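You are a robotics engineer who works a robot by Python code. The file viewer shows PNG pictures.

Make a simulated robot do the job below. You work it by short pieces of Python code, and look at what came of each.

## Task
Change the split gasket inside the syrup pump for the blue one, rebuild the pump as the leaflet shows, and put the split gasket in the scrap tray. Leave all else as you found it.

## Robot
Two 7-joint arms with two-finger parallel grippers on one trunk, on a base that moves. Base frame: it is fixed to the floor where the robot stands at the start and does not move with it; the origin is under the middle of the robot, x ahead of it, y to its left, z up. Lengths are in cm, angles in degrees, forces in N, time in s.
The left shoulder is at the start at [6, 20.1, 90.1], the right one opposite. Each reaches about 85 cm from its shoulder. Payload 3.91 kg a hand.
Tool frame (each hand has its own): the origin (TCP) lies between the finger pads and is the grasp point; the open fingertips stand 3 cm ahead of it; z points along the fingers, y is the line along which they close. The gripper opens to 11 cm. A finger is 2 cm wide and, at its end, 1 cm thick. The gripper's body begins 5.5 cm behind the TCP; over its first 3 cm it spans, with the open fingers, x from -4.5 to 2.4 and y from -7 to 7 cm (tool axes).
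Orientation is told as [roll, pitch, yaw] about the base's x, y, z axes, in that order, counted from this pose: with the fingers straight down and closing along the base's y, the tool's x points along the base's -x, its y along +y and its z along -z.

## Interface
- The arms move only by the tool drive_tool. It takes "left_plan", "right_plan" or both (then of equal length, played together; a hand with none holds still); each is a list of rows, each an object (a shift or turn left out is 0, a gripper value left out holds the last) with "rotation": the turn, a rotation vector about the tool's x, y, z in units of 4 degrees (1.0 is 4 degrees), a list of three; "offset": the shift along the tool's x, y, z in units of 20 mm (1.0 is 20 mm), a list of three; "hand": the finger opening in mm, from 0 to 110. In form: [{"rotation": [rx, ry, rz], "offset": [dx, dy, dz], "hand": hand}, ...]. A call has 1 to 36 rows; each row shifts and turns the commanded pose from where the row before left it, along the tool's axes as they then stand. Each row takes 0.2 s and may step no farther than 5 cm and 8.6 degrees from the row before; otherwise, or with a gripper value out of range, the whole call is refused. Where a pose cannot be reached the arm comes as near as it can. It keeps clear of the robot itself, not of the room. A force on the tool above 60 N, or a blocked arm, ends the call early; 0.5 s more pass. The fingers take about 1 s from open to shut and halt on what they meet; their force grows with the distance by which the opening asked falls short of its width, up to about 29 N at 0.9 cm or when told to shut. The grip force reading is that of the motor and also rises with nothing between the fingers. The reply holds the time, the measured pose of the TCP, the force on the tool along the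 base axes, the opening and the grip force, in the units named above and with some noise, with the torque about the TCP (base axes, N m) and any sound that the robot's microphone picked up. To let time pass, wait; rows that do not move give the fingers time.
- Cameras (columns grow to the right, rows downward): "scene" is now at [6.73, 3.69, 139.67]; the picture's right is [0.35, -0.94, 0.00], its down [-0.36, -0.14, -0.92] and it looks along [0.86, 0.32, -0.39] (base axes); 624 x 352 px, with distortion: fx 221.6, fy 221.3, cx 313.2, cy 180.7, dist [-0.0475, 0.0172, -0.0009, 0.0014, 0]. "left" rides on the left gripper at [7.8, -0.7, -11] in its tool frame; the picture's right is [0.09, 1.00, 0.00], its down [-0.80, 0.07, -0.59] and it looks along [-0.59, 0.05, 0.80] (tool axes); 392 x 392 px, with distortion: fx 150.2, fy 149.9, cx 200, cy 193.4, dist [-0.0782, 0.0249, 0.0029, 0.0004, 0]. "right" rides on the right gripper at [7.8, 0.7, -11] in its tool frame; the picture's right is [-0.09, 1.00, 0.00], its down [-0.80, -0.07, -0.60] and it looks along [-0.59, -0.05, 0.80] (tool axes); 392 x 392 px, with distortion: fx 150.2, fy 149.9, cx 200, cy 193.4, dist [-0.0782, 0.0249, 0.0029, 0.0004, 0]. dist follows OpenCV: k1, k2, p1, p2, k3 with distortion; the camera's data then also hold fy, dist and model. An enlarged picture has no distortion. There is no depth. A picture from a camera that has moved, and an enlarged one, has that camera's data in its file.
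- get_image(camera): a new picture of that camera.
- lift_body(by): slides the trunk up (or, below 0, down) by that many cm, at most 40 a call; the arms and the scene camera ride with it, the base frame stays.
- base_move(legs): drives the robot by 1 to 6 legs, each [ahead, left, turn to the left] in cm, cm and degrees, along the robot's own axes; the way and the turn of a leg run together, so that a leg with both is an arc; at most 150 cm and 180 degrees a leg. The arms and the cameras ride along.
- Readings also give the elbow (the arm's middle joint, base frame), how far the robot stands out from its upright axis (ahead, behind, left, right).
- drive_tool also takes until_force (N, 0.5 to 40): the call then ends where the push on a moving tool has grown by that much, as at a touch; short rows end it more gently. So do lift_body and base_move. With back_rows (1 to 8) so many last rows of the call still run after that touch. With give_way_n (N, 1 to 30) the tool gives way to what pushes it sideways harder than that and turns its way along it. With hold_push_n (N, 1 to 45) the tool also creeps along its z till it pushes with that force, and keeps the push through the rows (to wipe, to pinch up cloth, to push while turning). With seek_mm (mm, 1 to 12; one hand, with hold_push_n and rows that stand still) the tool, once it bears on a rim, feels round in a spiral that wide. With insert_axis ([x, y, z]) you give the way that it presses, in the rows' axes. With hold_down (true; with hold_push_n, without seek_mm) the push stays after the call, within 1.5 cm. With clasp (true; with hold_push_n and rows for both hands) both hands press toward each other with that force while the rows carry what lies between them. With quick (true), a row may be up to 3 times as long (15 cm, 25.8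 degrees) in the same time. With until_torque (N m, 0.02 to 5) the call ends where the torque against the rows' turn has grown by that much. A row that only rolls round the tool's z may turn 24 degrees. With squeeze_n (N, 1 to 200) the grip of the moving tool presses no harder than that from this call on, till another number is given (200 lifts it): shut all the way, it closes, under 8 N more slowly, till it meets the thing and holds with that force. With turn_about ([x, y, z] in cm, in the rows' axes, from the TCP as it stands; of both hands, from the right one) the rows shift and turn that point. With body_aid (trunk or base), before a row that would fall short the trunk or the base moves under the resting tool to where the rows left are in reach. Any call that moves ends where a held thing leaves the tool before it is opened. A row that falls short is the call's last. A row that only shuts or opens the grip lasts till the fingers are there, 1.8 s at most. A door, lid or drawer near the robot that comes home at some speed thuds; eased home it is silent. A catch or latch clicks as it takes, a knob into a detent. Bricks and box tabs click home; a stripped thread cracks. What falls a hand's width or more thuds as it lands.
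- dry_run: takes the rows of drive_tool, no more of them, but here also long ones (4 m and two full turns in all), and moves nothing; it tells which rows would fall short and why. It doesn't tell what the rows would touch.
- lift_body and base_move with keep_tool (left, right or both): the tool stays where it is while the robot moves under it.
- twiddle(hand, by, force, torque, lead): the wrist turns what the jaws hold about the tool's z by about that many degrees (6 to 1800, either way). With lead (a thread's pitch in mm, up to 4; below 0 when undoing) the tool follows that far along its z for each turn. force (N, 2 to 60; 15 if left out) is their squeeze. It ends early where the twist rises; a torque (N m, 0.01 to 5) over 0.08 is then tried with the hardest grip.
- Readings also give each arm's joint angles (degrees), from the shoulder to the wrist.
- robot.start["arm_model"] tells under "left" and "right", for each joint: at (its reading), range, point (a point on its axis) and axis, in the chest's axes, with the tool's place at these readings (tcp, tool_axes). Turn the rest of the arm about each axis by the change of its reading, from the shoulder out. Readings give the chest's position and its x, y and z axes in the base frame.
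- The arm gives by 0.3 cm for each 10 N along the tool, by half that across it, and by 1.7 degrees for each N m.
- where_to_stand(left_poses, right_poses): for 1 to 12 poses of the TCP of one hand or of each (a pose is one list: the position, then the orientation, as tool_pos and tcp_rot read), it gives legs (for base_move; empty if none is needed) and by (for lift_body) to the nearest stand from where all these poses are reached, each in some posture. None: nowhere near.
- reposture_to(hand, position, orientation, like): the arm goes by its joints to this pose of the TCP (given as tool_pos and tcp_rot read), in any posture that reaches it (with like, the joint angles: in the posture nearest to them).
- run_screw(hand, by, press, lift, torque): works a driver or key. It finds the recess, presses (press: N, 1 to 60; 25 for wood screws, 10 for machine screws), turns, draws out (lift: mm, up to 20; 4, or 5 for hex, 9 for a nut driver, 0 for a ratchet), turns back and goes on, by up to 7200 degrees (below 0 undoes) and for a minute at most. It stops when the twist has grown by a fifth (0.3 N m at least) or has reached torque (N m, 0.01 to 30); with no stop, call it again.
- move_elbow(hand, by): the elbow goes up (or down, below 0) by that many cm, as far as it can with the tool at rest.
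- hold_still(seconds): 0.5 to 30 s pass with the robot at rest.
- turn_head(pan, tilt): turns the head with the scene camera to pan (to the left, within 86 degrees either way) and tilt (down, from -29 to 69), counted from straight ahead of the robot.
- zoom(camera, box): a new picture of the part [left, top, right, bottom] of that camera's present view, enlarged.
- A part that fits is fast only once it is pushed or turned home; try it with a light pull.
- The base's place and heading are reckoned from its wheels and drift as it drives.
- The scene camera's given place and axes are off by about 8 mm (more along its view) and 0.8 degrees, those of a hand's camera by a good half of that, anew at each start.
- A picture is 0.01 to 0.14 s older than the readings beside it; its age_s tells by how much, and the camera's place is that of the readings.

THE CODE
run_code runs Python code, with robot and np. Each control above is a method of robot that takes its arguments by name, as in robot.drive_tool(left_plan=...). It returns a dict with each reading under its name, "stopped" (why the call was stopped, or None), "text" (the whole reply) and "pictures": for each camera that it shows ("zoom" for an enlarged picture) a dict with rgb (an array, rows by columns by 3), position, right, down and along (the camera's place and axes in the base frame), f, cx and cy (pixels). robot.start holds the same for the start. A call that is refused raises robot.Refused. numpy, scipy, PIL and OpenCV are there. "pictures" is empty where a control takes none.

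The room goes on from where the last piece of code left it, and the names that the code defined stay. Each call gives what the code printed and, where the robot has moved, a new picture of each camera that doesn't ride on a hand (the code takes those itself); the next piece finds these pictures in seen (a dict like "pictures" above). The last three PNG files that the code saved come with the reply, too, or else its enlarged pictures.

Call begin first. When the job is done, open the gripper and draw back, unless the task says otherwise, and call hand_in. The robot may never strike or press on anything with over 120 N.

Request:
begin()

```text
The code runs in /workdir/runs/start0.
time_s: 0.0
left_tool_pos: [32.23, 30.74, 114.6]
left_tcp_rot: [0.1, 0.1, 0.0]
left_force: [-1.0, 0.4, -0.4]
left_wrist_torque: [0.0, -0.02, 0.01]
left_width: 10.99
left_finger_force: 0.0
left_joint angles: [3.4, -3.4, 14.0, 70.4, -20.9, 115.2, 2.0]
left_elbow: [3.99, 31.64, 121.82]
right_tool_pos: [37.45, -4.51, 111.4]
right_tcp_rot: [-0.1, 0.1, 0.0]
right_force: [0.2, -0.3, 0.1]
right_wrist_torque: [0.04, -0.04, -0.01]
right_width: 11.03
right_finger_force: 0.2
right_joint angles: [-43.2, 19.9, -0.7, 66.2, -15.1, 107.2, 39.7]
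right_elbow: [14.24, -23.82, 122.79]
trunk travel left (down, up): [-34.5, 24.5]
robot x, y, heading: [-0.22, 0.32, 0.0]
stands out: [42.7, 28.7, 38.1, 31.5]
chest position: [0.04, 0.08, 90.11]
chest axes: [[1.0, 0.0, -0.0011], [0.0, 1.0, -0.0006], [0.0011, 0.0006, 1.0]]
head pan, tilt: [20.7, 22.9]
at 0 s; pictures: scene
```

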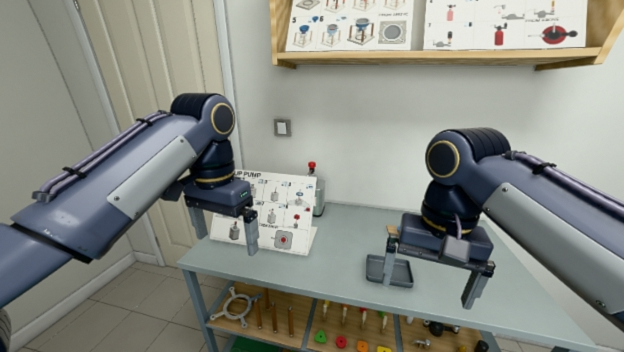

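```python
print(robot.start.keys())
print(robot.start['arm_model'])
print({k:(v if k!='rgb' else v.shape) for k,v in robot.start['pictures']['scene'].items()})
r=robot.zoom(camera='scene',box=[200,150,340,270])
r=robot.zoom(camera='scene',box=[330,200,470,310])
r=robot.get_image(camera='left')
```

```text
dict_keys(['stopped', 'text', 'time_s', 'left_tool_pos', 'left_tcp_rot', 'left_force', 'left_wrist_torque', 'left_width', 'left_finger_force', 'left_joint angles', 'left_elbow', 'right_tool_pos', 'right_tcp_rot', 'right_force', 'right_wrist_torque', 'right_width', 'right_finger_force', 'right_joint angles', 'right_elbow', 'trunk travel left (down, up)', 'robot x, y, heading', 'stands out', 'chest position', 'chest axes', 'head pan, tilt', 'pictures', 'arm_model'])
{'left': {'at': [3.36, -3.39, 13.99, 70.4, -20.95, 115.16, 1.96], 'range': [[-129.0, 129.0], [-84.0, 118.0], [-147.0, 147.0], [2.0, 152.0], [-164.0, 164.0], [-115.0, 115.0], [-172.0, 172.0]], 'point': [[5.91, 14.58, -15.08], [5.9, 20.09, 0.04], [5.29, 23.52, 9.56], [3.86, 31.53, 31.78], [12.89, 31.22, 36.04], [32.07, 30.55, 45.09], [32.08, 30.56, 38.09]], 'axis': [[-0.0011, 0.3424, 0.9396], [-0.0583, 0.9379, -0.3418], [0.0602, -0.3385, -0.9391], [0.1844, 0.9283, -0.3228], [-0.904, 0.0313, -0.4265], [0.0343, 0.9994, 0.0006], [-0.0015, -0.0005, 1.0]], 'slides': [False, False, False, False, False, False, False], 'tcp': [32.1, 30.57, 24.59], 'tool_axes': [[-1.0, 0.0001, -0.0015], [0.0001, 1.0, 0.0005], [0.0015, 0.0005, -1.0]]}, 'right': {'at': [-43.19, 19.85, -0.7, 66.18, -15.1, 107.24, 39.69], 'range': [[-129.0, 129.0], [-84.0, 118.0], [-147.0, 147.0], [2.0, 152.0], [-164.0, 164.0], [-115.0, 115.0], [-172.0, 172.0]], 'point': [[5.92, -14.67, -15.1], [5.9, -20.19, 0.02], [8.4, -21.25, 9.79], [14.23, -23.73, 32.58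], [21.56, -17.65, 35.55], [37.15, -4.71, 41.87], [37.16, -4.71, 34.87]], 'axis': [[0.0011, 0.3434, -0.9392], [-0.6847, 0.6847, 0.2496], [0.2465, -0.1048, 0.9635], [-0.6763, 0.6935, 0.2484], [0.7346, 0.6097, 0.2976], [-0.6386, 0.7696, -0.0004], [0.0012, 0.0006, -1.0]], 'slides': [False, False, False, False, False, False, False], 'tcp': [37.17, -4.7, 21.37], 'tool_axes': [[-1.0, 0.0001, -0.0012], [0.0001, 1.0, 0.0006], [0.0012, 0.0006, -1.0]]}}
{'position': array([  6.73,   3.69, 139.67]), 'right': array([ 3.527e-01, -9.357e-01,  1.000e-04]), 'down': array([-0.3648, -0.1376, -0.9209]), 'along': array([ 0.8617,  0.3248, -0.3899]), 'f': 221.6, 'cx': 313.2, 'cy': 180.7, 'fy': 221.3, 'dist': array([-0.0475,  0.0172, -0.0009,  0.0014,  0.    ]), 'model': 'radial', 'age_s': 0.095, 'rgb': (352, 624, 3)}
at 0 s; pictures: 002_zoom.png, 003_zoom.png
```

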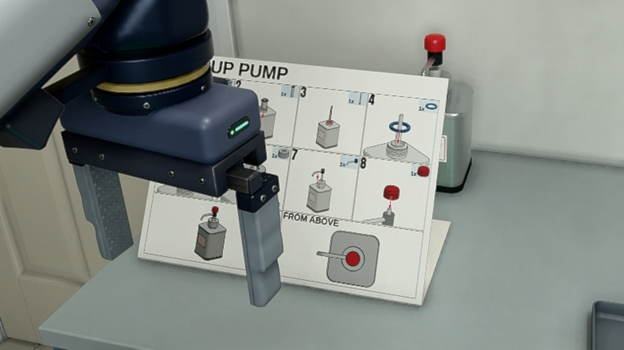

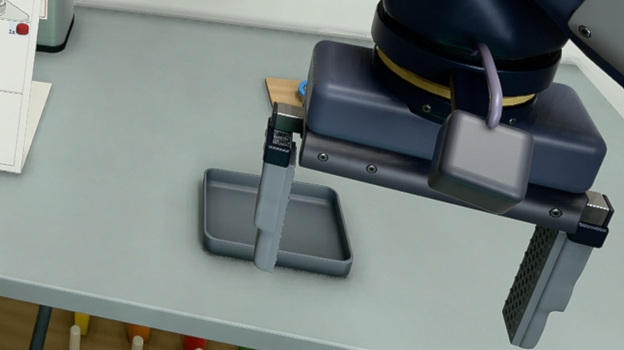

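```python
import numpy as np, cv2, time
from PIL import Image
from scipy.spatial.transform import Rotation as Rot
R0=np.diag([-1.,1,-1])
def rpy2R(rpy): return Rot.from_euler('xyz',rpy,degrees=True).as_matrix()@R0
def R2rpy(R): return Rot.from_matrix(R@R0.T).as_euler('xyz',degrees=True)
ST=dict(robot.start)
def upd(r):
    for k,v in r.items():
        if k not in('pictures',): ST[k]=v
    return r
def save(p,name,scale=1):
    im=Image.fromarray(np.asarray(p['rgb']).astype(np.uint8))
    if scale!=1: im=im.resize((int(im.width*scale),int(im.height*scale)),Image.LANCZOS)
    im.save(name)
def pic(cam,name=None,scale=2):
    r=robot.get_image(camera=cam); p=list(r['pictures'].values())[0]
    if name: save(p,name,scale)
    return p
def zm(cam,box,name=None,scale=1):
    r=robot.zoom(camera=cam,box=[int(b) for b in box]); p=r['pictures']['zoom']
    if name: save(p,name,scale)
    return p
def ray(p,u,v):
    fy=p.get('fy',p['f'])
    K=np.array([[p['f'],0,p['cx']],[0,fy,p['cy']],[0,0,1.]])
    d=p.get('dist',None)
    if d is None: d=np.zeros(5)
    xy=cv2.undistortPointsIter(np.array([[[u,v]]],float),K,np.array(d,float),None,None,(cv2.TERM_CRITERIA_COUNT|cv2.TERM_CRITERIA_EPS,100,1e-9))[0,0]
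    w=xy[0]*np.array(p['right'])+xy[1]*np.array(p['down'])+np.array(p['along'])
    return np.array(p['position'],float),w/np.linalg.norm(w)
def onz(p,u,v,z):
    o,w=ray(p,u,v); return o+w*(z-o[2])/w[2]
def proj(p,X):
    X=np.atleast_2d(np.array(X,float))-np.array(p['position'])
    c=np.stack([X@np.array(p['right']),X@np.array(p['down']),X@np.array(p['along'])],1)
    K=np.array([[p['f'],0,p['cx']],[0,p.get('fy',p['f']),p['cy']],[0,0,1.]])
    d=p.get('dist',None)
    if d is None: d=np.zeros(5)
    return cv2.projectPoints(c,np.zeros(3),np.zeros(3),K,np.array(d,float))[0][:,0]
def tri(obs):
    A=np.zeros((3,3));b=np.zeros(3);L=[]
    for p,u,v in obs:
        o,w=ray(p,u,v);M=np.eye(3)-np.outer(w,w);A+=M;b+=M@o;L.append((o,M))
    X=np.linalg.solve(A,b)
    return X,[round(float(np.linalg.norm(M@(X-o))),2) for o,M in L]
L0=pic('left','l.png');Rr0=pic('right','r.png')
print({k:v for k,v in L0.items() if k!='rgb'})
print(robot.get_image(camera='left').keys())
```

```text
{'position': array([ 24.57,  30.01, 125.56]), 'right': array([-0.0862,  0.9962, -0.0013]), 'down': array([0.8022, 0.0703, 0.593 ]), 'along': array([ 0.5908,  0.0501, -0.8052]), 'f': 150.2, 'cx': 200.0, 'cy': 193.4, 'fy': 149.9, 'dist': array([-0.0782,  0.0249,  0.0029,  0.0004,  0.    ]), 'model': 'radial', 'age_s': 0.102}
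dict_keys(['stopped', 'text', 'taken', 'pictures'])
at 0 s; pictures: l.png, r.png
```

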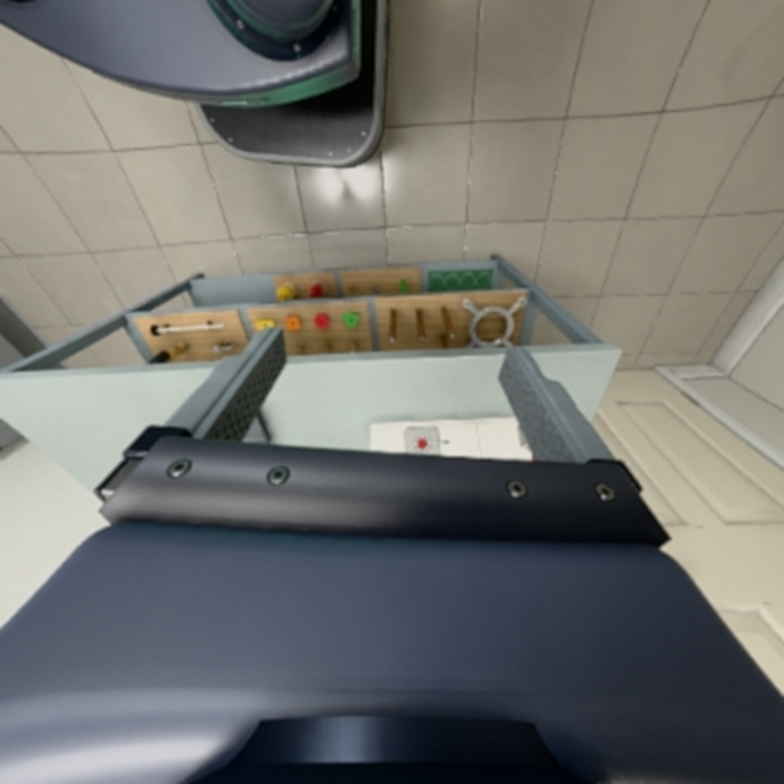

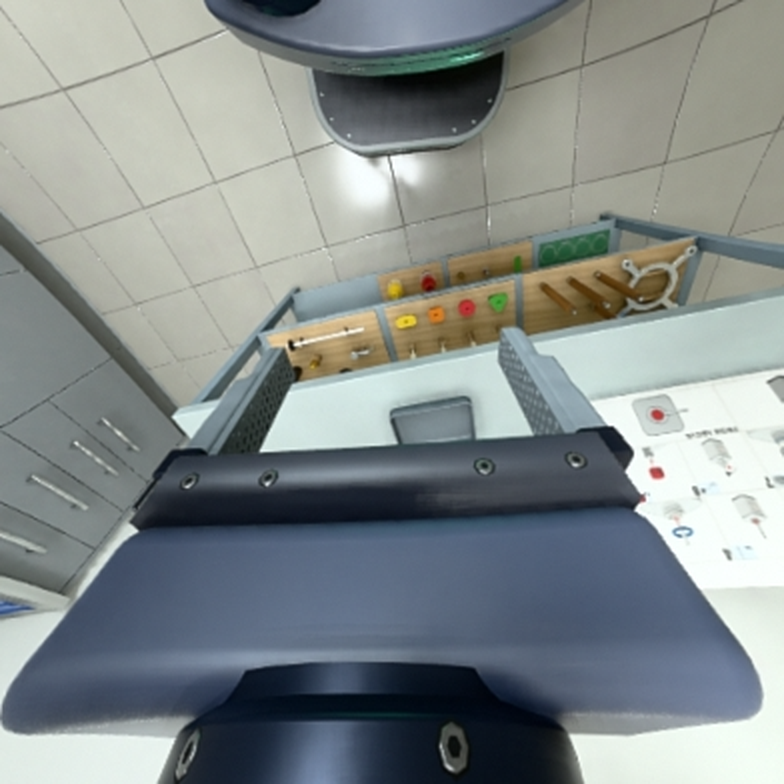

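```python
def pose(h): return np.array(ST[h+'_tool_pos'],float), rpy2R(ST[h+'_tcp_rot'])
def mkrows(p0,R0_,p1,R1,step=3.0,rstep=6.0,n=None,hand=None):
    p1=np.array(p1,float)
    rv=Rot.from_matrix(R0_.T@R1).as_rotvec()
    if n is None: n=max(1,int(np.ceil(max(np.linalg.norm(p1-p0)/step,np.degrees(np.linalg.norm(rv))/rstep))))
    rows=[];R=R0_.copy();dp=(p1-p0)/n;dR=Rot.from_rotvec(rv/n).as_matrix()
    for i in range(n):
        row={'offset':[float(x) for x in (R.T@dp)/2.0],'rotation':[float(x) for x in np.degrees(rv/n)/4]}
        if hand is not None: row['hand']=float(hand)
        rows.append(row);R=R@dR
    return rows
def show(r,h):
    print(h,'pos',r.get(h+'_tool_pos'),'rot',r.get(h+'_tcp_rot'),'F',r.get(h+'_force'),'T',r.get(h+'_wrist_torque'),'w',r.get(h+'_width'),'gf',r.get(h+'_finger_force'),'| stop:',r.get('stopped'))
    extra=[l for l in r['text'].split('\n') if not any(l.startswith(s) for s in ('time_s','left_','right_','trunk','robot x','stands','chest','head','at '))]
    if extra: print('   ',extra)
def go(h,p=None,R=None,d=None,step=3.0,rstep=6.0,hand=None,n=None,quiet=False,**kw):
    p0,Rc=pose(h)
    if p is None: p=p0.copy()
    p=np.array(p,float)
    if d is not None: p=p+np.array(d,float)
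    if R is None: R=Rc
    R=np.array(R,float)
    if R.shape==(3,): R=rpy2R(R)
    rows=mkrows(p0,Rc,p,R,step,rstep,n,hand)
    while rows:
        r=upd(robot.drive_tool(**{h+'_plan':rows[:36]},**kw)); rows=rows[36:]
        if r['stopped']: break
    if not quiet: show(r,h)
    return r
def dry(h,p,R):
    p0,Rc=pose(h);R=np.array(R,float)
    if R.shape==(3,): R=rpy2R(R)
    r=robot.dry_run(**{h+'_plan':mkrows(p0,Rc,p,R,5,8)[:36]}); print(r['text']); return r
def grip(h,w,**kw):
    r=upd(robot.drive_tool(**{h+'_plan':[{'hand':float(w)}]},**kw)); show(r,h); return r
r=go('left',[20,50,112],[0,0,0]);print(r['text'])
r=go('right',[25,-35,110],[0,0,0]);print(r['text'])
r=upd(robot.turn_head(pan=15,tilt=30))
```

```text
left pos [19.96, 49.85, 112.1] rot [0.0, 0.2, 0.0] F [0.2, -0.6, 0.2] T [-0.04, 0.01, 0.01] w 10.99 gf 0.1 | stop: None
    ["left joints allow a turn about the tool's z of: [130.0, -220.0]"]
time_s: 2.9
left_tool_pos: [19.96, 49.85, 112.1]
left_tcp_rot: [0.0, 0.2, 0.0]
left_force: [0.2, -0.6, 0.2]
left_wrist_torque: [-0.04, 0.01, 0.01]
left_width: 10.99
left_finger_force: 0.1
left_joint angles: [16.1, -12.8, -17.8, 68.8, -21.8, 110.3, -44.0]
left_elbow: [-1.3, 29.48, 121.88]
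right_tool_pos: [37.45, -4.5, 111.39]
right_tcp_rot: [-0.2, 0.1, 0.0]
right_force: [0.2, -0.1, 0.1]
right_wrist_torque: [-0.01, 0.01, -0.02]
right_width: 11.03
right_finger_force: 0.0
right_joint angles: [-43.2, 20.0, -0.7, 65.9, -15.1, 107.4, 39.7]
right_elbow: [14.25, -23.75, 122.88]
left joints allow a turn about the tool's z of: [130.0, -220.0]
trunk travel left (down, up): [-34.5, 24.5]
robot x, y, heading: [-0.22, 0.32, 0.0]
stands out: [42.7, 28.7, 56.9, 31.4]
chest position: [0.02, 0.11, 90.11]
chest axes: [[1.0, 0.0, -0.0008], [0.0, 1.0, -0.0008], [0.0008, 0.0008, 1.0]]
head pan, tilt: [20.7, 22.9]
right pos [24.89, -35.04, 109.76] rot [0.4, -0.1, 0.1] F [0.3, 0.5, -1.0] T [0.02, 0.0, 0.0] w 11.03 gf 0.0 | stop: None
    ["right joints allow a turn about the tool's z of: [190.0, -180.0]"]
time_s: 5.5
left_tool_pos: [19.93, 49.75, 112.12]
left_tcp_rot: [0.0, 0.2, 0.0]
left_force: [-0.3, 0.5, -0.1]
left_wrist_torque: [0.01, -0.02, 0.0]
left_width: 10.99
left_finger_force: 0.0
left_joint angles: [16.1, -12.8, -17.8, 68.8, -21.8, 110.4, -43.9]
left_elbow: [-1.3, 29.48, 121.88]
right_tool_pos: [24.89, -35.04, 109.76]
right_tcp_rot: [0.4, -0.1, 0.1]
right_force: [0.3, 0.5, -1.0]
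right_wrist_torque: [0.02, 0.0, 0.0]
right_width: 11.03
right_finger_force: 0.0
right_joint angles: [-30.0, -19.7, -18.2, 88.0, -27.7, 112.9, 2.4]
right_elbow: [-3.92, -36.53, 118.31]
right joints allow a turn about the tool's z of: [190.0, -180.0]
trunk travel left (down, up): [-34.5, 24.5]
robot x, y, heading: [-0.22, 0.32, 0.0]
stands out: [29.4, 28.7, 56.8, 42.9]
chest position: [-0.0, -0.08, 90.11]
chest axes: [[1.0, 0.0001, -0.0003], [-0.0001, 1.0, -0.0001], [0.0003, 0.0001, 1.0]]
head pan, tilt: [20.7, 22.9]
at 7 s; pictures: scene
```

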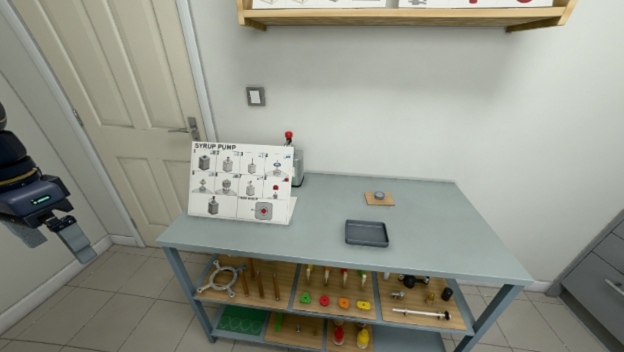

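```python
S0=seen['scene']
z1=zm('scene',[183,136,303,204],'a.png',2)
z2=zm('scene',[183,170,303,238],'b.png',2)
z3=zm('scene',[335,180,435,250],'c.png',2)
print(z1['rgb'].shape)
```

```text
(350, 624, 3)
at 7 s; pictures: a.png, b.png, c.png
```

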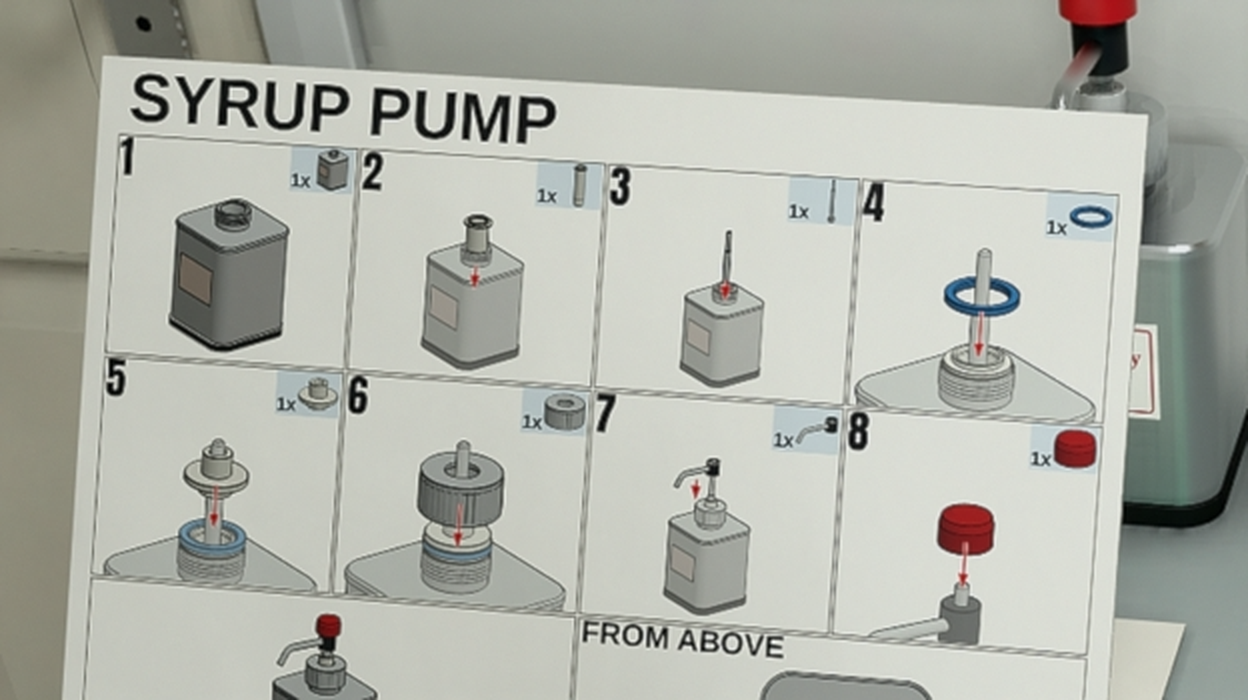

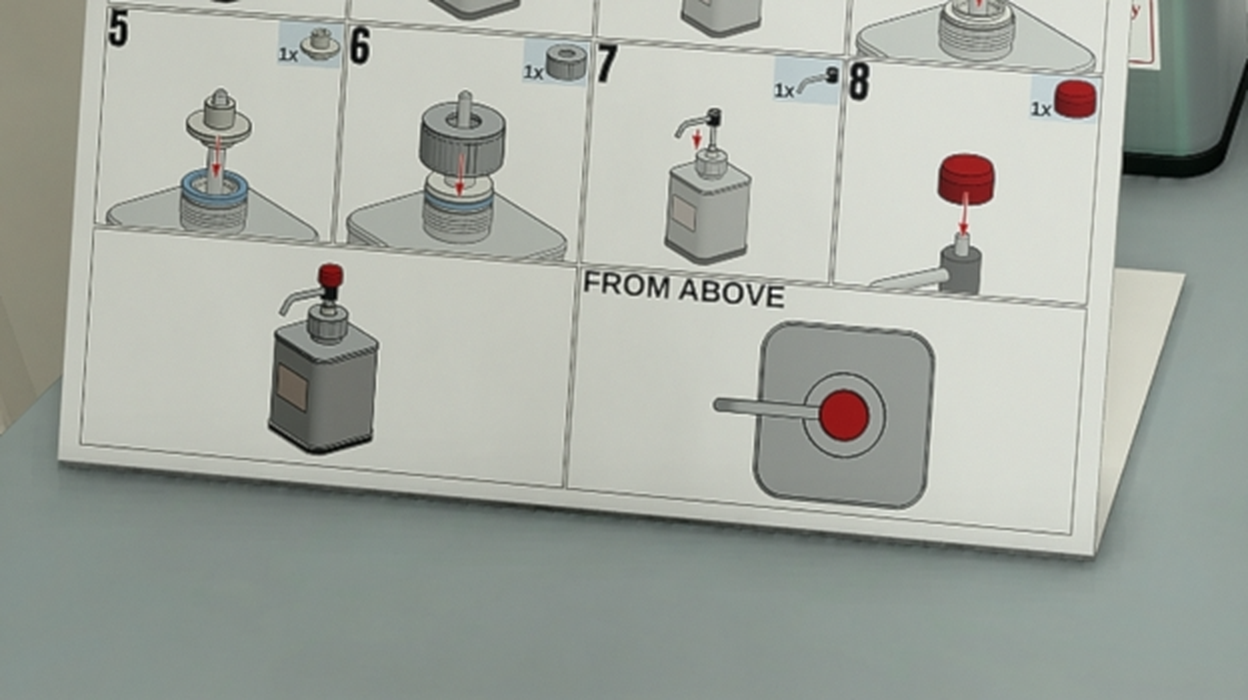

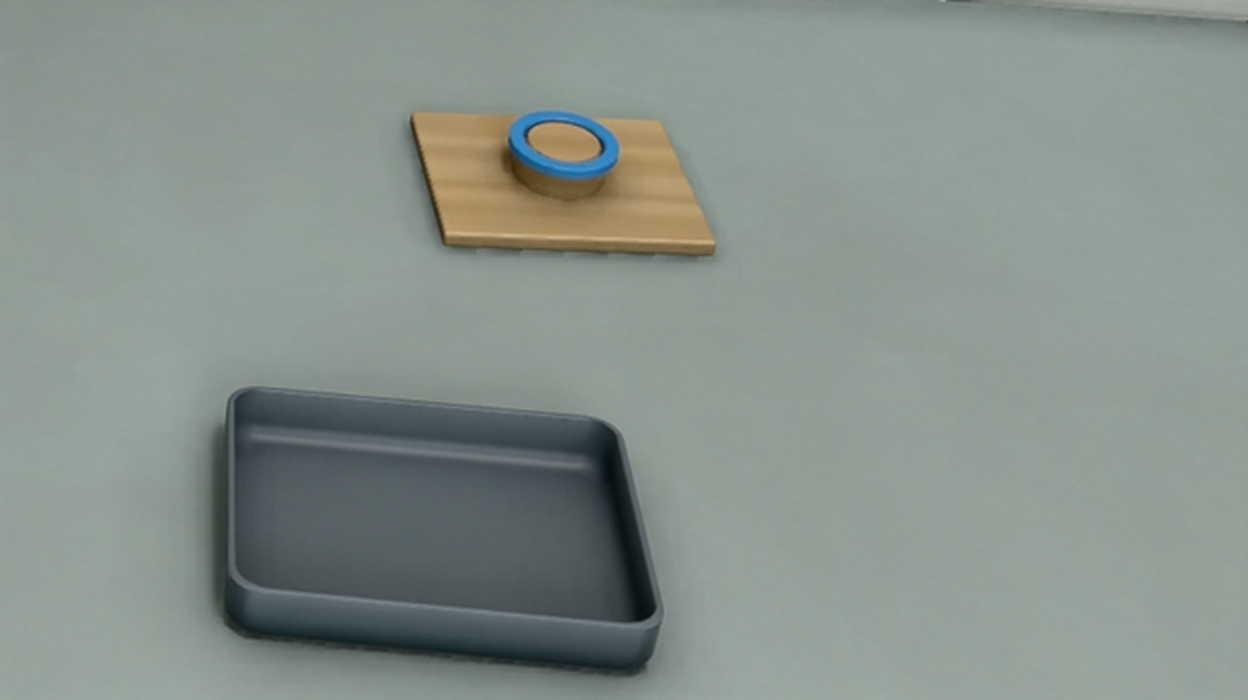

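```python
Ss=robot.start['pictures']['scene']
# bench front-left corner, tray corners
print(tri([(S0,157,241),(L0,619/2,347/2)]))
print(tri([(S0,264,211),(L0,423/2,443/2),(Rr0,657/2,414/2)]))
print(tri([(S0,345,238),(Rr0,470/2,397/2)]))
upd(robot.turn_head(pan=-40,tilt=30)); pic('scene','a.png',2)
upd(robot.turn_head(pan=15,tilt=0)); S1=pic('scene','b.png',2)
upd(robot.turn_head(pan=15,tilt=55)); S2=pic('scene','c.png',2)
```

```text
(array([42.85324713, 64.96135147, 86.38453166]), [0.1, 0.1])
(array([67.28595224, 38.22793085, 85.1993349 ]), [0.69, 0.09, 0.66])
(array([61.47983099,  5.62856885, 84.43719671]), [1.05, 1.05])
at 12 s; pictures: scene, a.png, b.png, c.png
```

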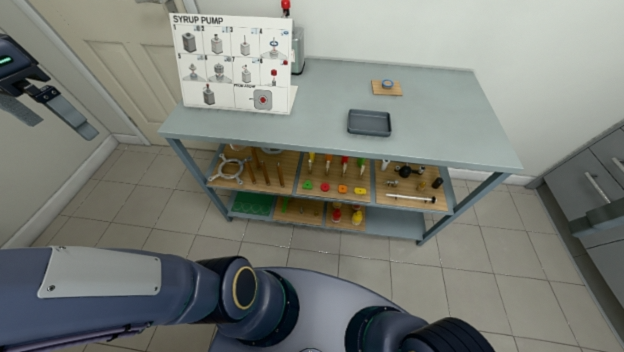

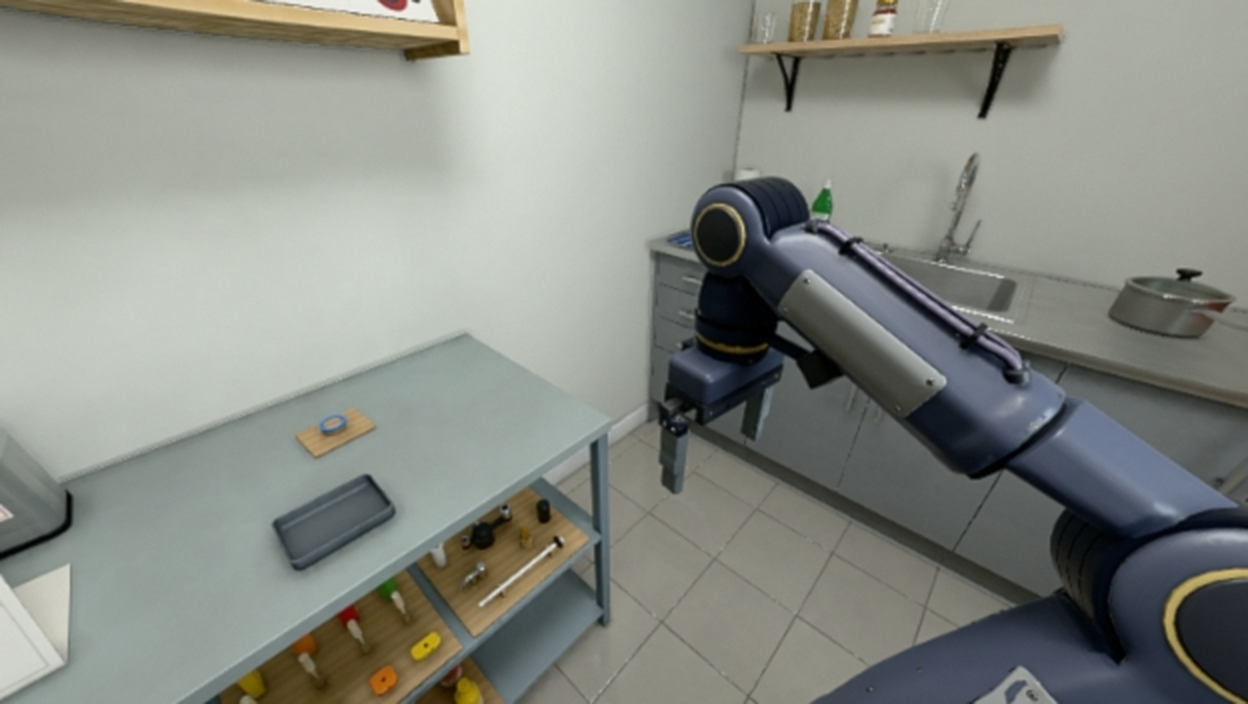

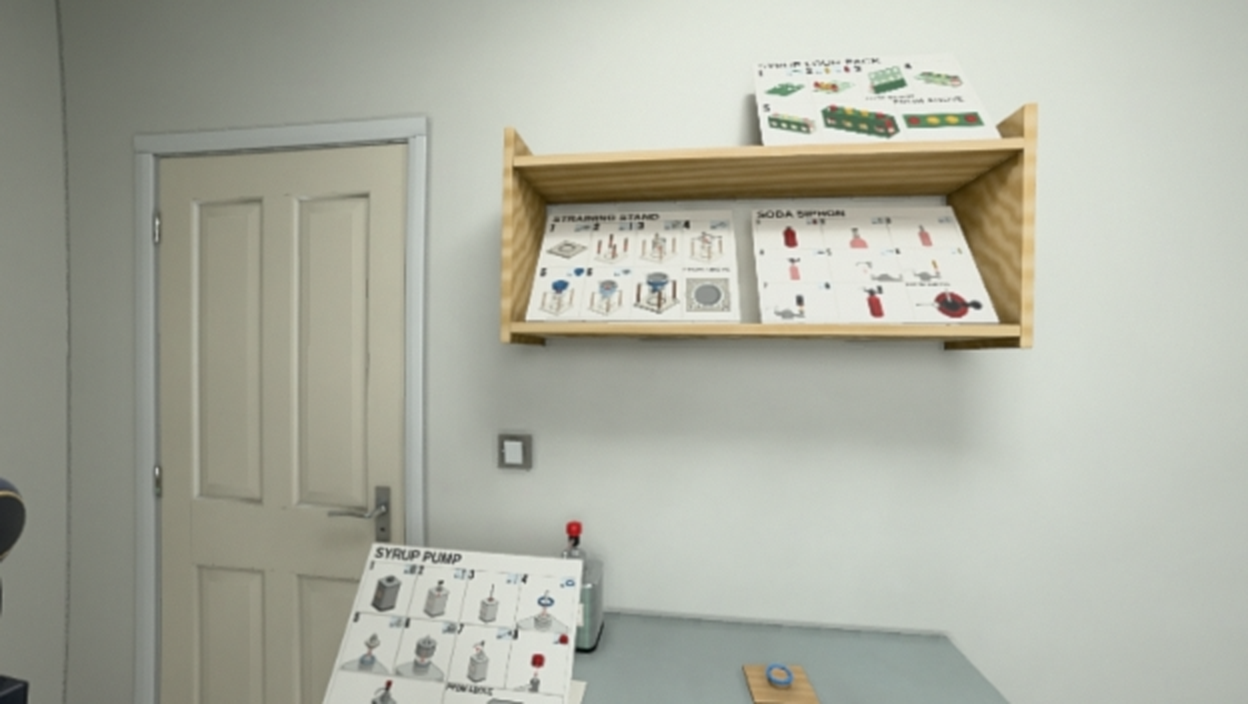

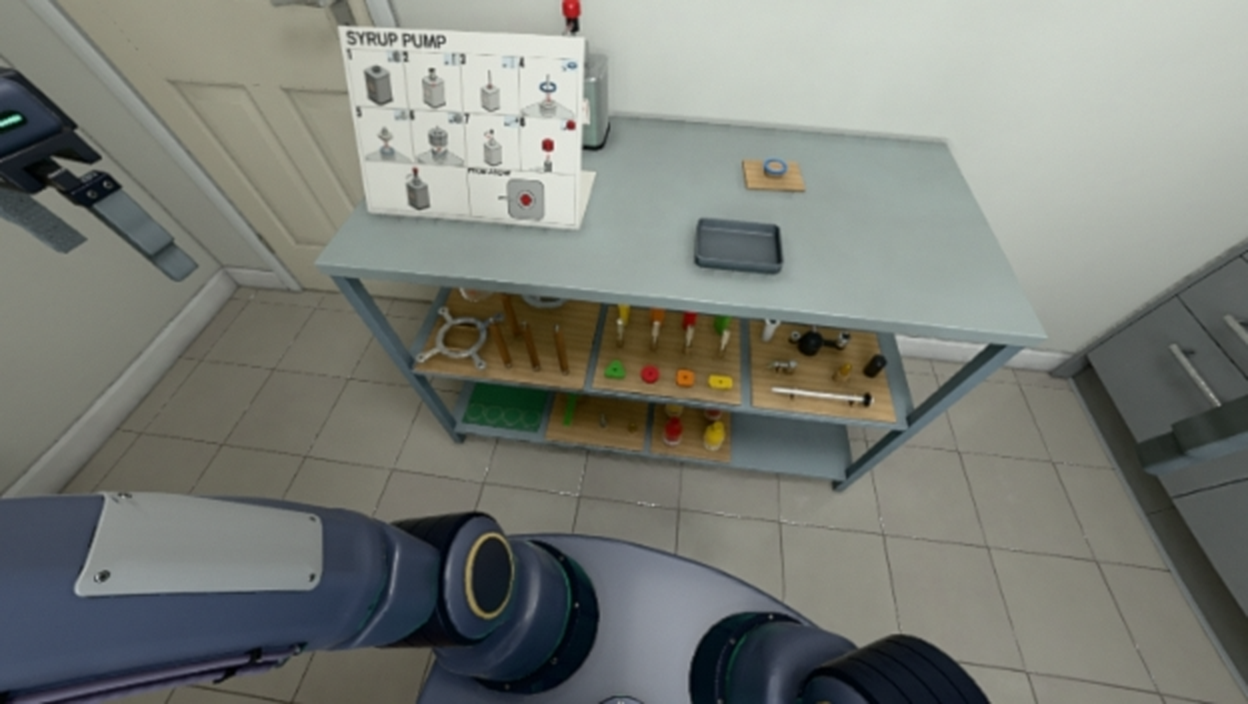

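```python
upd(robot.turn_head(pan=15,tilt=35)); A0=pic('scene','a.png',2)
r=upd(robot.lift_body(by=22)); print(r['chest position'])
A1=pic('scene','b.png',2)
print(A0['position'],A1['position'])
```

```text
[0.09, -0.11, 111.83]
[  6.37   2.53 137.57] [  6.38   2.53 159.44]
at 16 s; pictures: scene, a.png, b.png
```

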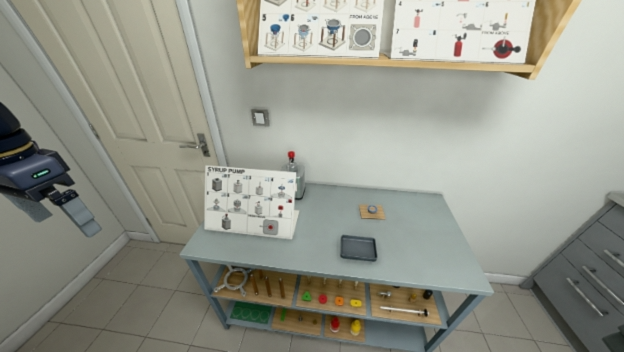

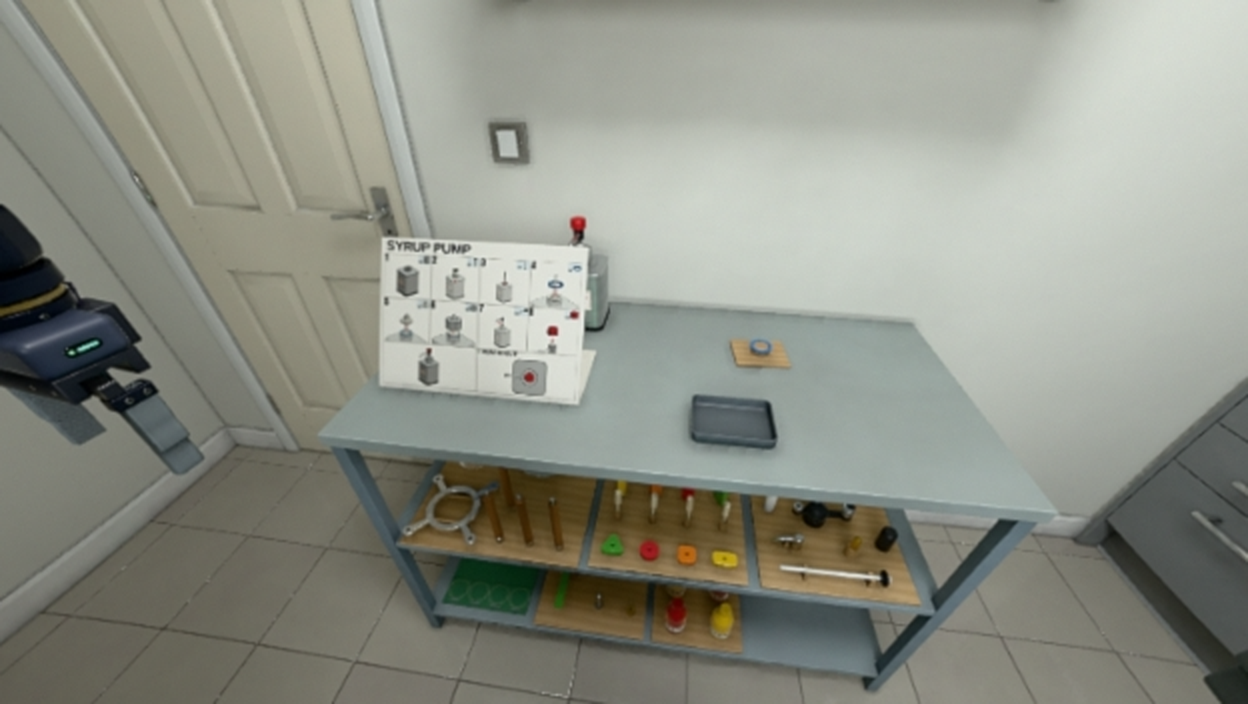

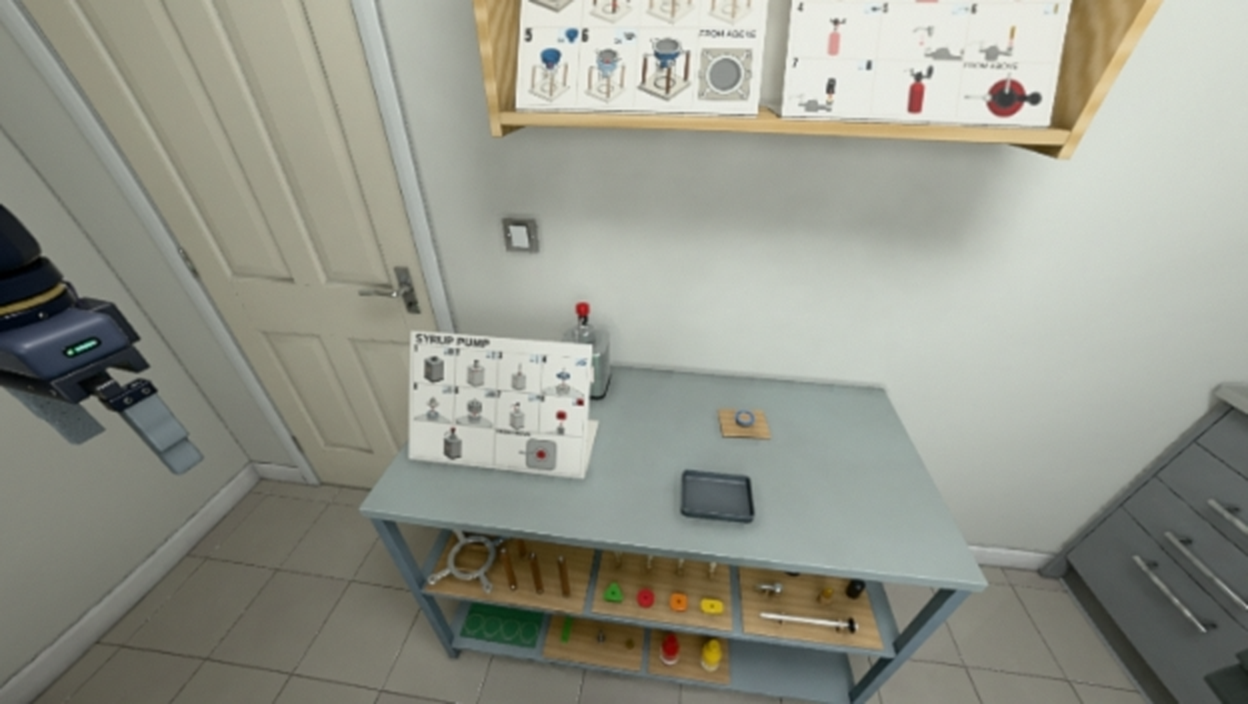

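```python
def T2(a,b,pa=None,pb=None):
    X,e=tri([(pa or A0,a[0]/2,a[1]/2),(pb or A1,b[0]/2,b[1]/2)]); return np.round(X,1),e
for n,a,b in [('FL',(319,434),(360,508)),('FR',(1056,513),(987,584)),('BR',(913,321),(884,386)),('knob',(578,222),(583,308)),('leafTL',(382,237),(412,331)),('leafTR',(589,247),(593,345)),('leafBR',(579,404),(584,477)),('leafBL',(379,386),(407,459)),('leafback',(596,351),(599,421)),('gasket',(760,346),(744,418)),('tray FL',(690,440),(681,513)),('pumpcorner',(603,329),(604,397))]:
    print(n,*T2(a,b))
print('shelf L',T2((502,343),(492,135),S1,A1)); print('shelf R',T2((1032,347),(1071,157),S1,A1))
```

```text
FL [47.5 72.7 80.4] [0.02, 0.02]
FR [ 64.2 -51.5  79.3] [0.18, 0.18]
BR [122.5 -43.9  80.5] [0.18, 0.18]
knob [ 99.5  39.  106.3] [0.03, 0.03]
leafTL [ 76.1  71.8 108.1] [0.04, 0.04]
leafTR [ 81.9  30.2 107.6] [0.08, 0.08]
leafBR [69.  29.3 79.9] [0.12, 0.12]
leafBL [62.1 71.4 80.9] [0.19, 0.19]
leafback [86.9 31.6 80.7] [0.04, 0.04]
gasket [94.9 -4.7 83.3] [0.13, 0.13]
tray FL [65.8  6.5 78.9] [0.04, 0.04]
pumpcorner [96.3 33.  81. ] [0.19, 0.19]
shelf L (array([ 86.7,  50.1, 147.5]), [0.2, 0.2])
shelf R (array([100.5, -47.8, 146.3]), [0.32, 0.32])
at 16 s; pictures: none, as the robot has not moved
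```

```python
r=upd(robot.base_move(legs=[[15,-22,7.7]])); print(r['text'])
upd(robot.turn_head(pan=25,tilt=35)); B0=pic('scene')
uv=proj(B0,[99.5,39,95])[0]; print(uv)
B0z=zm('scene',[uv[0]-70,uv[1]-40,uv[0]+70,uv[1]+40],'a.png',2)
```

```text
time_s: 17.9
left_tool_pos: [29.9, 30.32, 134.14]
left_tcp_rot: [-0.1, 0.1, 7.5]
left_force: [0.0, 0.2, 0.7]
left_wrist_torque: [-0.03, -0.02, 0.01]
left_width: 10.99
left_finger_force: 0.1
left_joint angles: [16.4, -12.6, -17.6, 68.3, -21.8, 110.6, -44.0]
left_elbow: [11.88, 7.35, 143.82]
right_tool_pos: [45.68, -53.3, 131.7]
right_tcp_rot: [0.2, -0.1, 7.3]
right_force: [-0.2, 0.5, 0.3]
right_wrist_torque: [0.0, -0.02, -0.03]
right_width: 11.03
right_finger_force: 0.0
right_joint angles: [-30.0, -19.6, -18.1, 87.7, -27.8, 113.2, 2.5]
right_elbow: [17.48, -58.45, 140.1]
trunk travel left (down, up): [-56.4, 2.6]
robot x, y, heading: [16.46, -21.84, 7.6]
stands out: [29.3, 28.7, 56.9, 42.8]
chest position: [16.55, -21.67, 112.08]
chest axes: [[0.9918, 0.1281, 0.0003], [-0.1281, 0.9918, -0.0009], [-0.0004, 0.0008, 1.0]]
head pan, tilt: [15.1, 35.0]
[302.22218944 176.84595311]
at 19 s; pictures: scene, a.png
```

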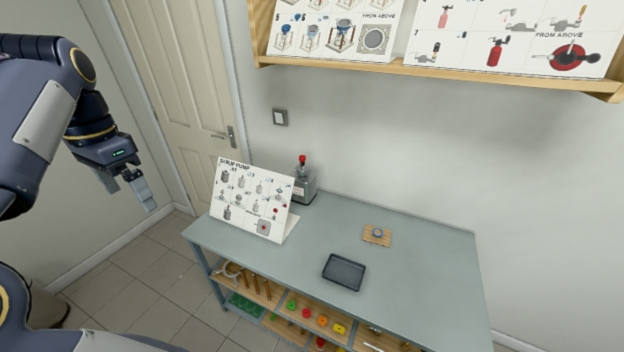

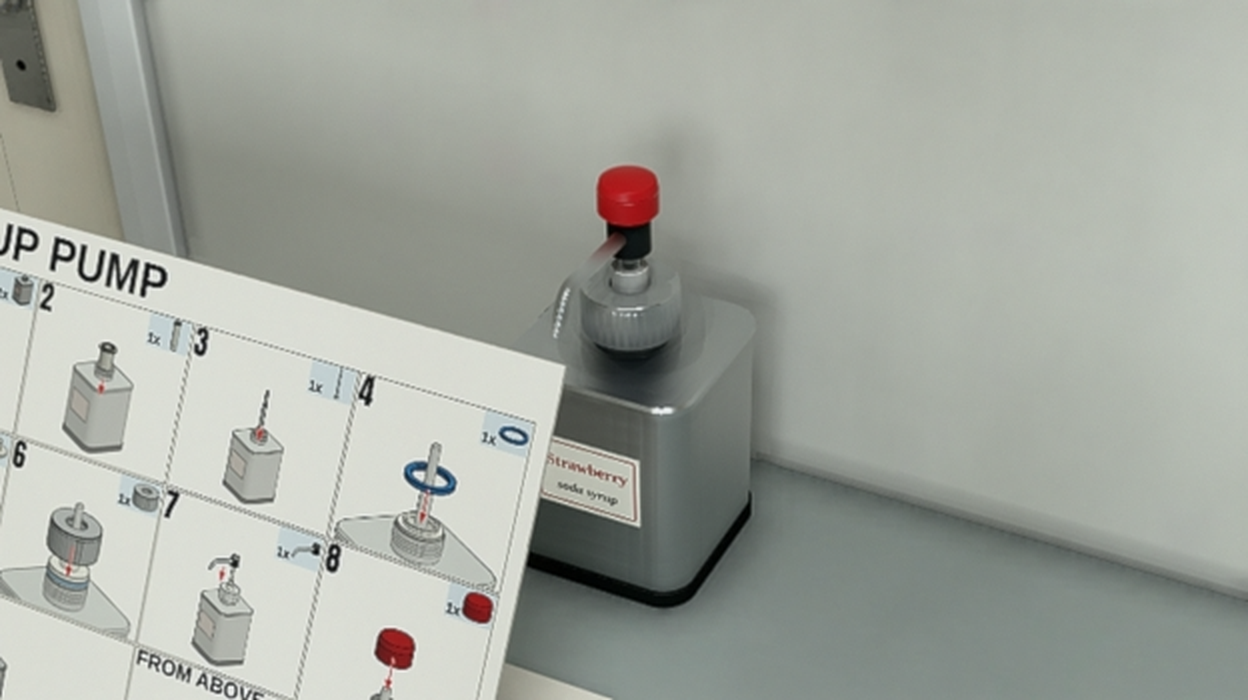

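```python
def zat(cam,X,w,name=None,scale=2,p=None):
    p=p or pic(cam); uv=proj(p,X)[0]
    H,W=p['rgb'].shape[:2]; h=w*H/W
    l=min(max(uv[0]-w/2,0),W-w);t=min(max(uv[1]-h/2,0),H-h)
    return zm(cam,[round(l),round(t),round(l+w),round(t+h)],name,scale)
B1z=zat('scene',[100,39,95],100,'a.png')
r=upd(robot.lift_body(by=-38)); 
upd(robot.turn_head(pan=28,tilt=15))
B2z=zat('scene',[100,39,95],130,'b.png')
B3z=zat('scene',[100,39,103],70,'c.png')
print({k:v for k,v in B3z.items() if k!='rgb'})
```

```text
{'position': array([ 22.16, -16.13, 125.2 ]), 'right': array([ 0.5788, -0.8155,  0.    ]), 'down': array([-0.2128, -0.151 , -0.9654]), 'along': array([ 0.7872,  0.5587, -0.2609]), 'f': 1936.5, 'cx': 313.7, 'cy': 242.6, 'age_s': 0.115}
at 26 s; pictures: scene, a.png, b.png, c.png
```

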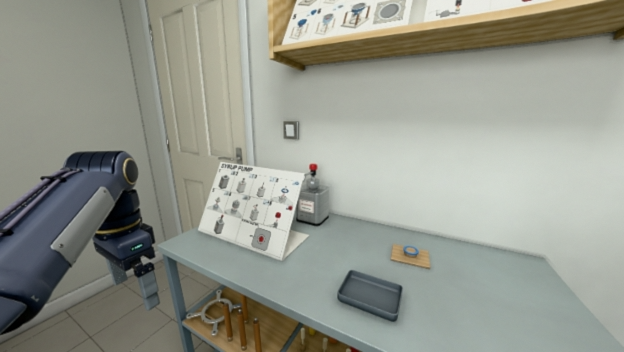

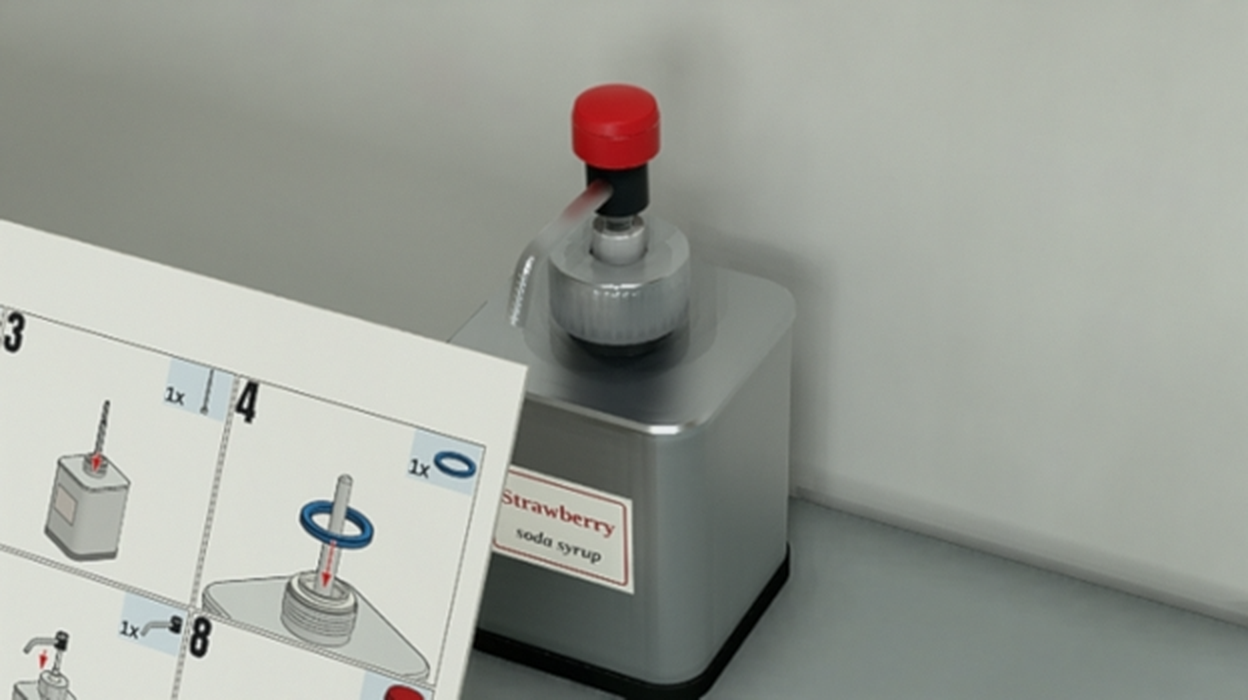

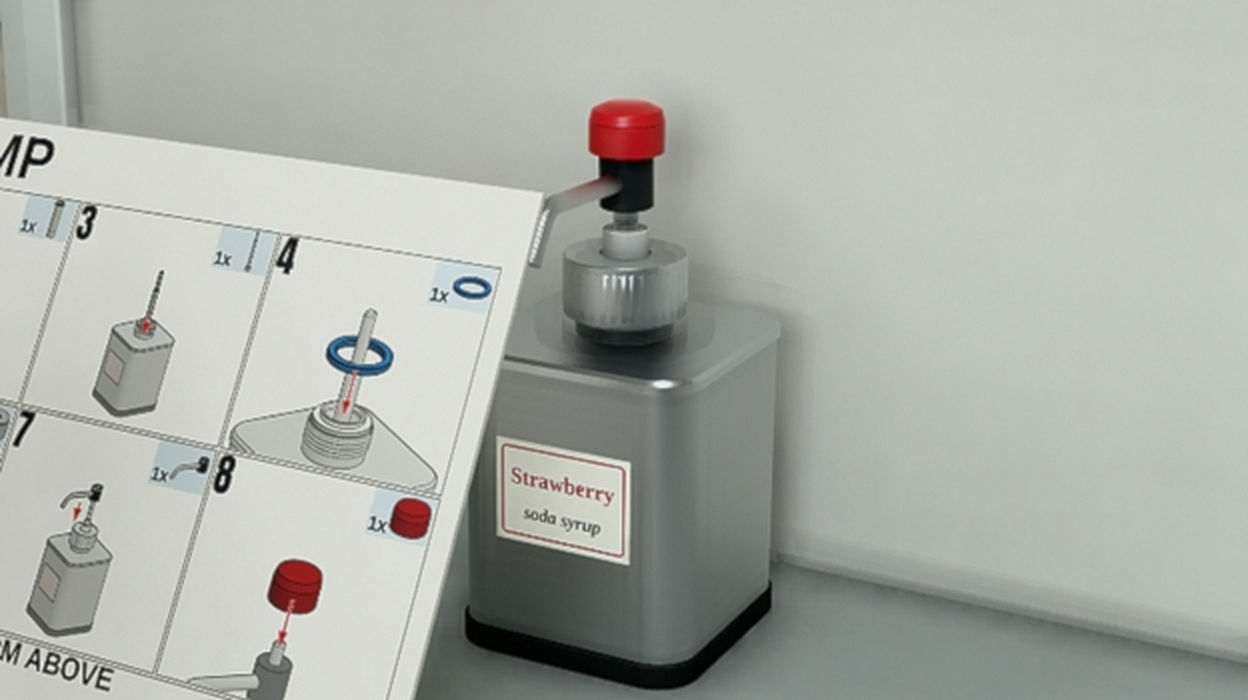

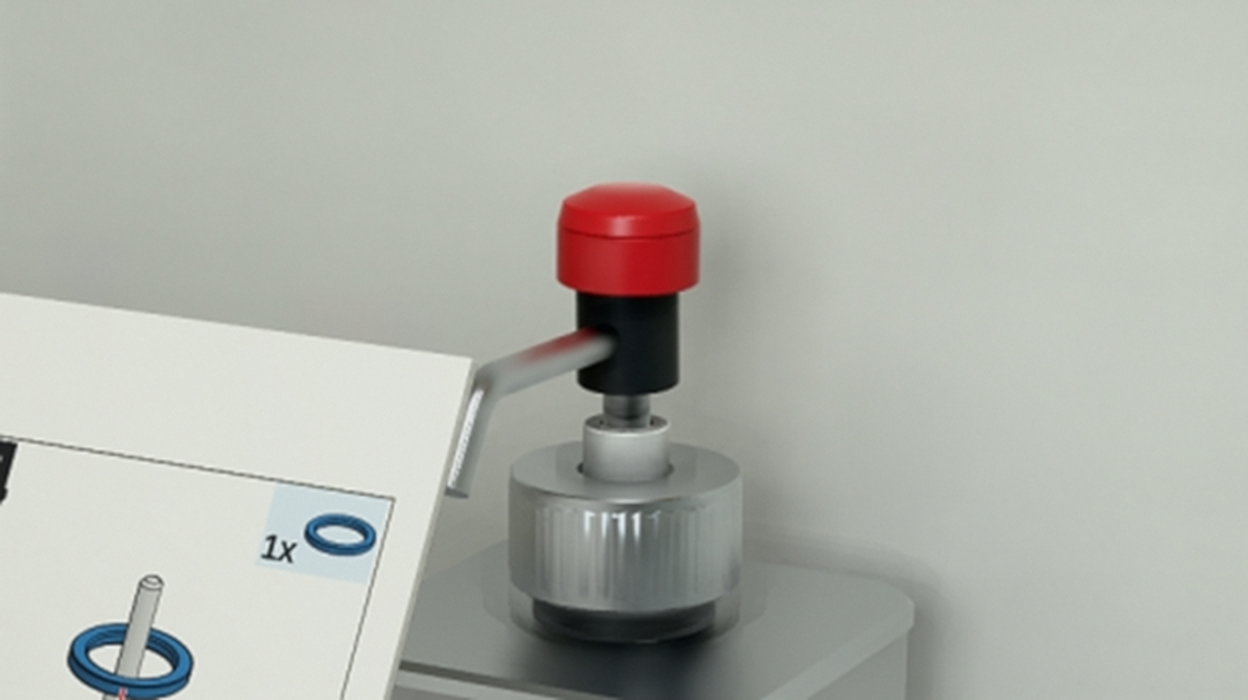

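```python
def half(*a): return [x/2 for x in a]
print('knobtop',tri([(B1z,*half(616,102)),(B2z,*half(627,107)),(A0,578/2,219/2),(A1,583/2,306/2)]))
print('knobtop B',tri([(B1z,*half(616,102)),(B2z,*half(627,107))]))
print('corner top',tri([(B1z,*half(660,431)),(B2z,*half(661,385))]))
print('label BR',tri([(B1z,*half(634,593)),(B2z,*half(630,565))]))
print('label TR',tri([(B1z,*half(633,500)),(B2z,*half(631,462))]))
print('leaf TR',tri([(B1z,*half(528,367)),(B2z,*half(543,193))]))
print('spout tip',tri([(B1z,*half(518,325)),(B2z,*half(535,266))]))
print('foot',tri([(B0z,*half(662,607)),(B2z,*half(660,689))]))
for z in (80,80.5):
  print([np.round(onz(B2z,*half(*uv),z),1) for uv in [(466,632),(480,650),(640,688),(690,682),(770,612),(780,558),(1248,660)]])
# heights along axis
def hz(p,u,v,axis):
    o,w=ray(p,u,v); t=((np.array(axis)-o[:2])@w[:2])/(w[:2]@w[:2]); X=o+t*w; return X
ax=tri([(B1z,*half(616,102)),(B2z,*half(627,107))])[0][:2]
for n,uv in [('top',(628,190)),('knob bot',(628,277)),('hub bot',(628,381)),('guide top',(626,423)),('collar top',(626,469)),('collar bot',(626,580)),('neck bot',(624,617))]:
    print(n,np.round(hz(B3z,*half(*uv),ax),2))
```

```text
knobtop (array([100.03864561,  39.09329697, 106.79379604]), [0.15, 0.06, 0.02, 0.19])
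knobtop B (array([100.17840992,  39.13642597, 106.82269604]), [0.07, 0.07])
corner top (array([95.26740059, 33.87253832, 95.52716048]), [0.01, 0.01])
label BR (array([95.19604238, 35.44404856, 86.45811279]), [0.06, 0.06])
label TR (array([95.00258464, 35.23069894, 91.64121962]), [0.08, 0.08])
leaf TR (array([ 82.44845612,  30.46855417, 107.28498475]), [0.03, 0.03])
spout tip (array([ 91.66391917,  38.06857811, 101.19371462]), [0.05, 0.05])
foot (array([95.52881754, 34.12252137, 80.40690258]), [0.08, 0.08])
[array([95.7, 46. , 80. ]), array([94.6, 44.1, 80. ]), array([95.8, 35.3, 80. ]), array([97.7, 33.8, 80. ]), array([106.6,  34.8,  80. ]), array([112.8,  38. ,  80. ]), array([115.4,  12.9,  80. ])]
[array([94.9, 45.3, 80.5]), array([93.8, 43.4, 80.5]), array([95. , 34.8, 80.5]), array([96.8, 33.2, 80.5]), array([105.7,  34.2,  80.5]), array([111.8,  37.4,  80.5]), array([114.3,  12.6,  80.5])]
top [100.14  39.19 107.02]
knob bot [100.14  39.19 104.8 ]
hub bot [100.14  39.19 102.1 ]
guide top [100.11  39.24 101.  ]
collar top [100.11  39.24  99.79]
collar bot [100.11  39.24  96.83]
neck bot [100.08  39.28  95.84]
at 26 s; pictures: none, as the robot has not moved
```

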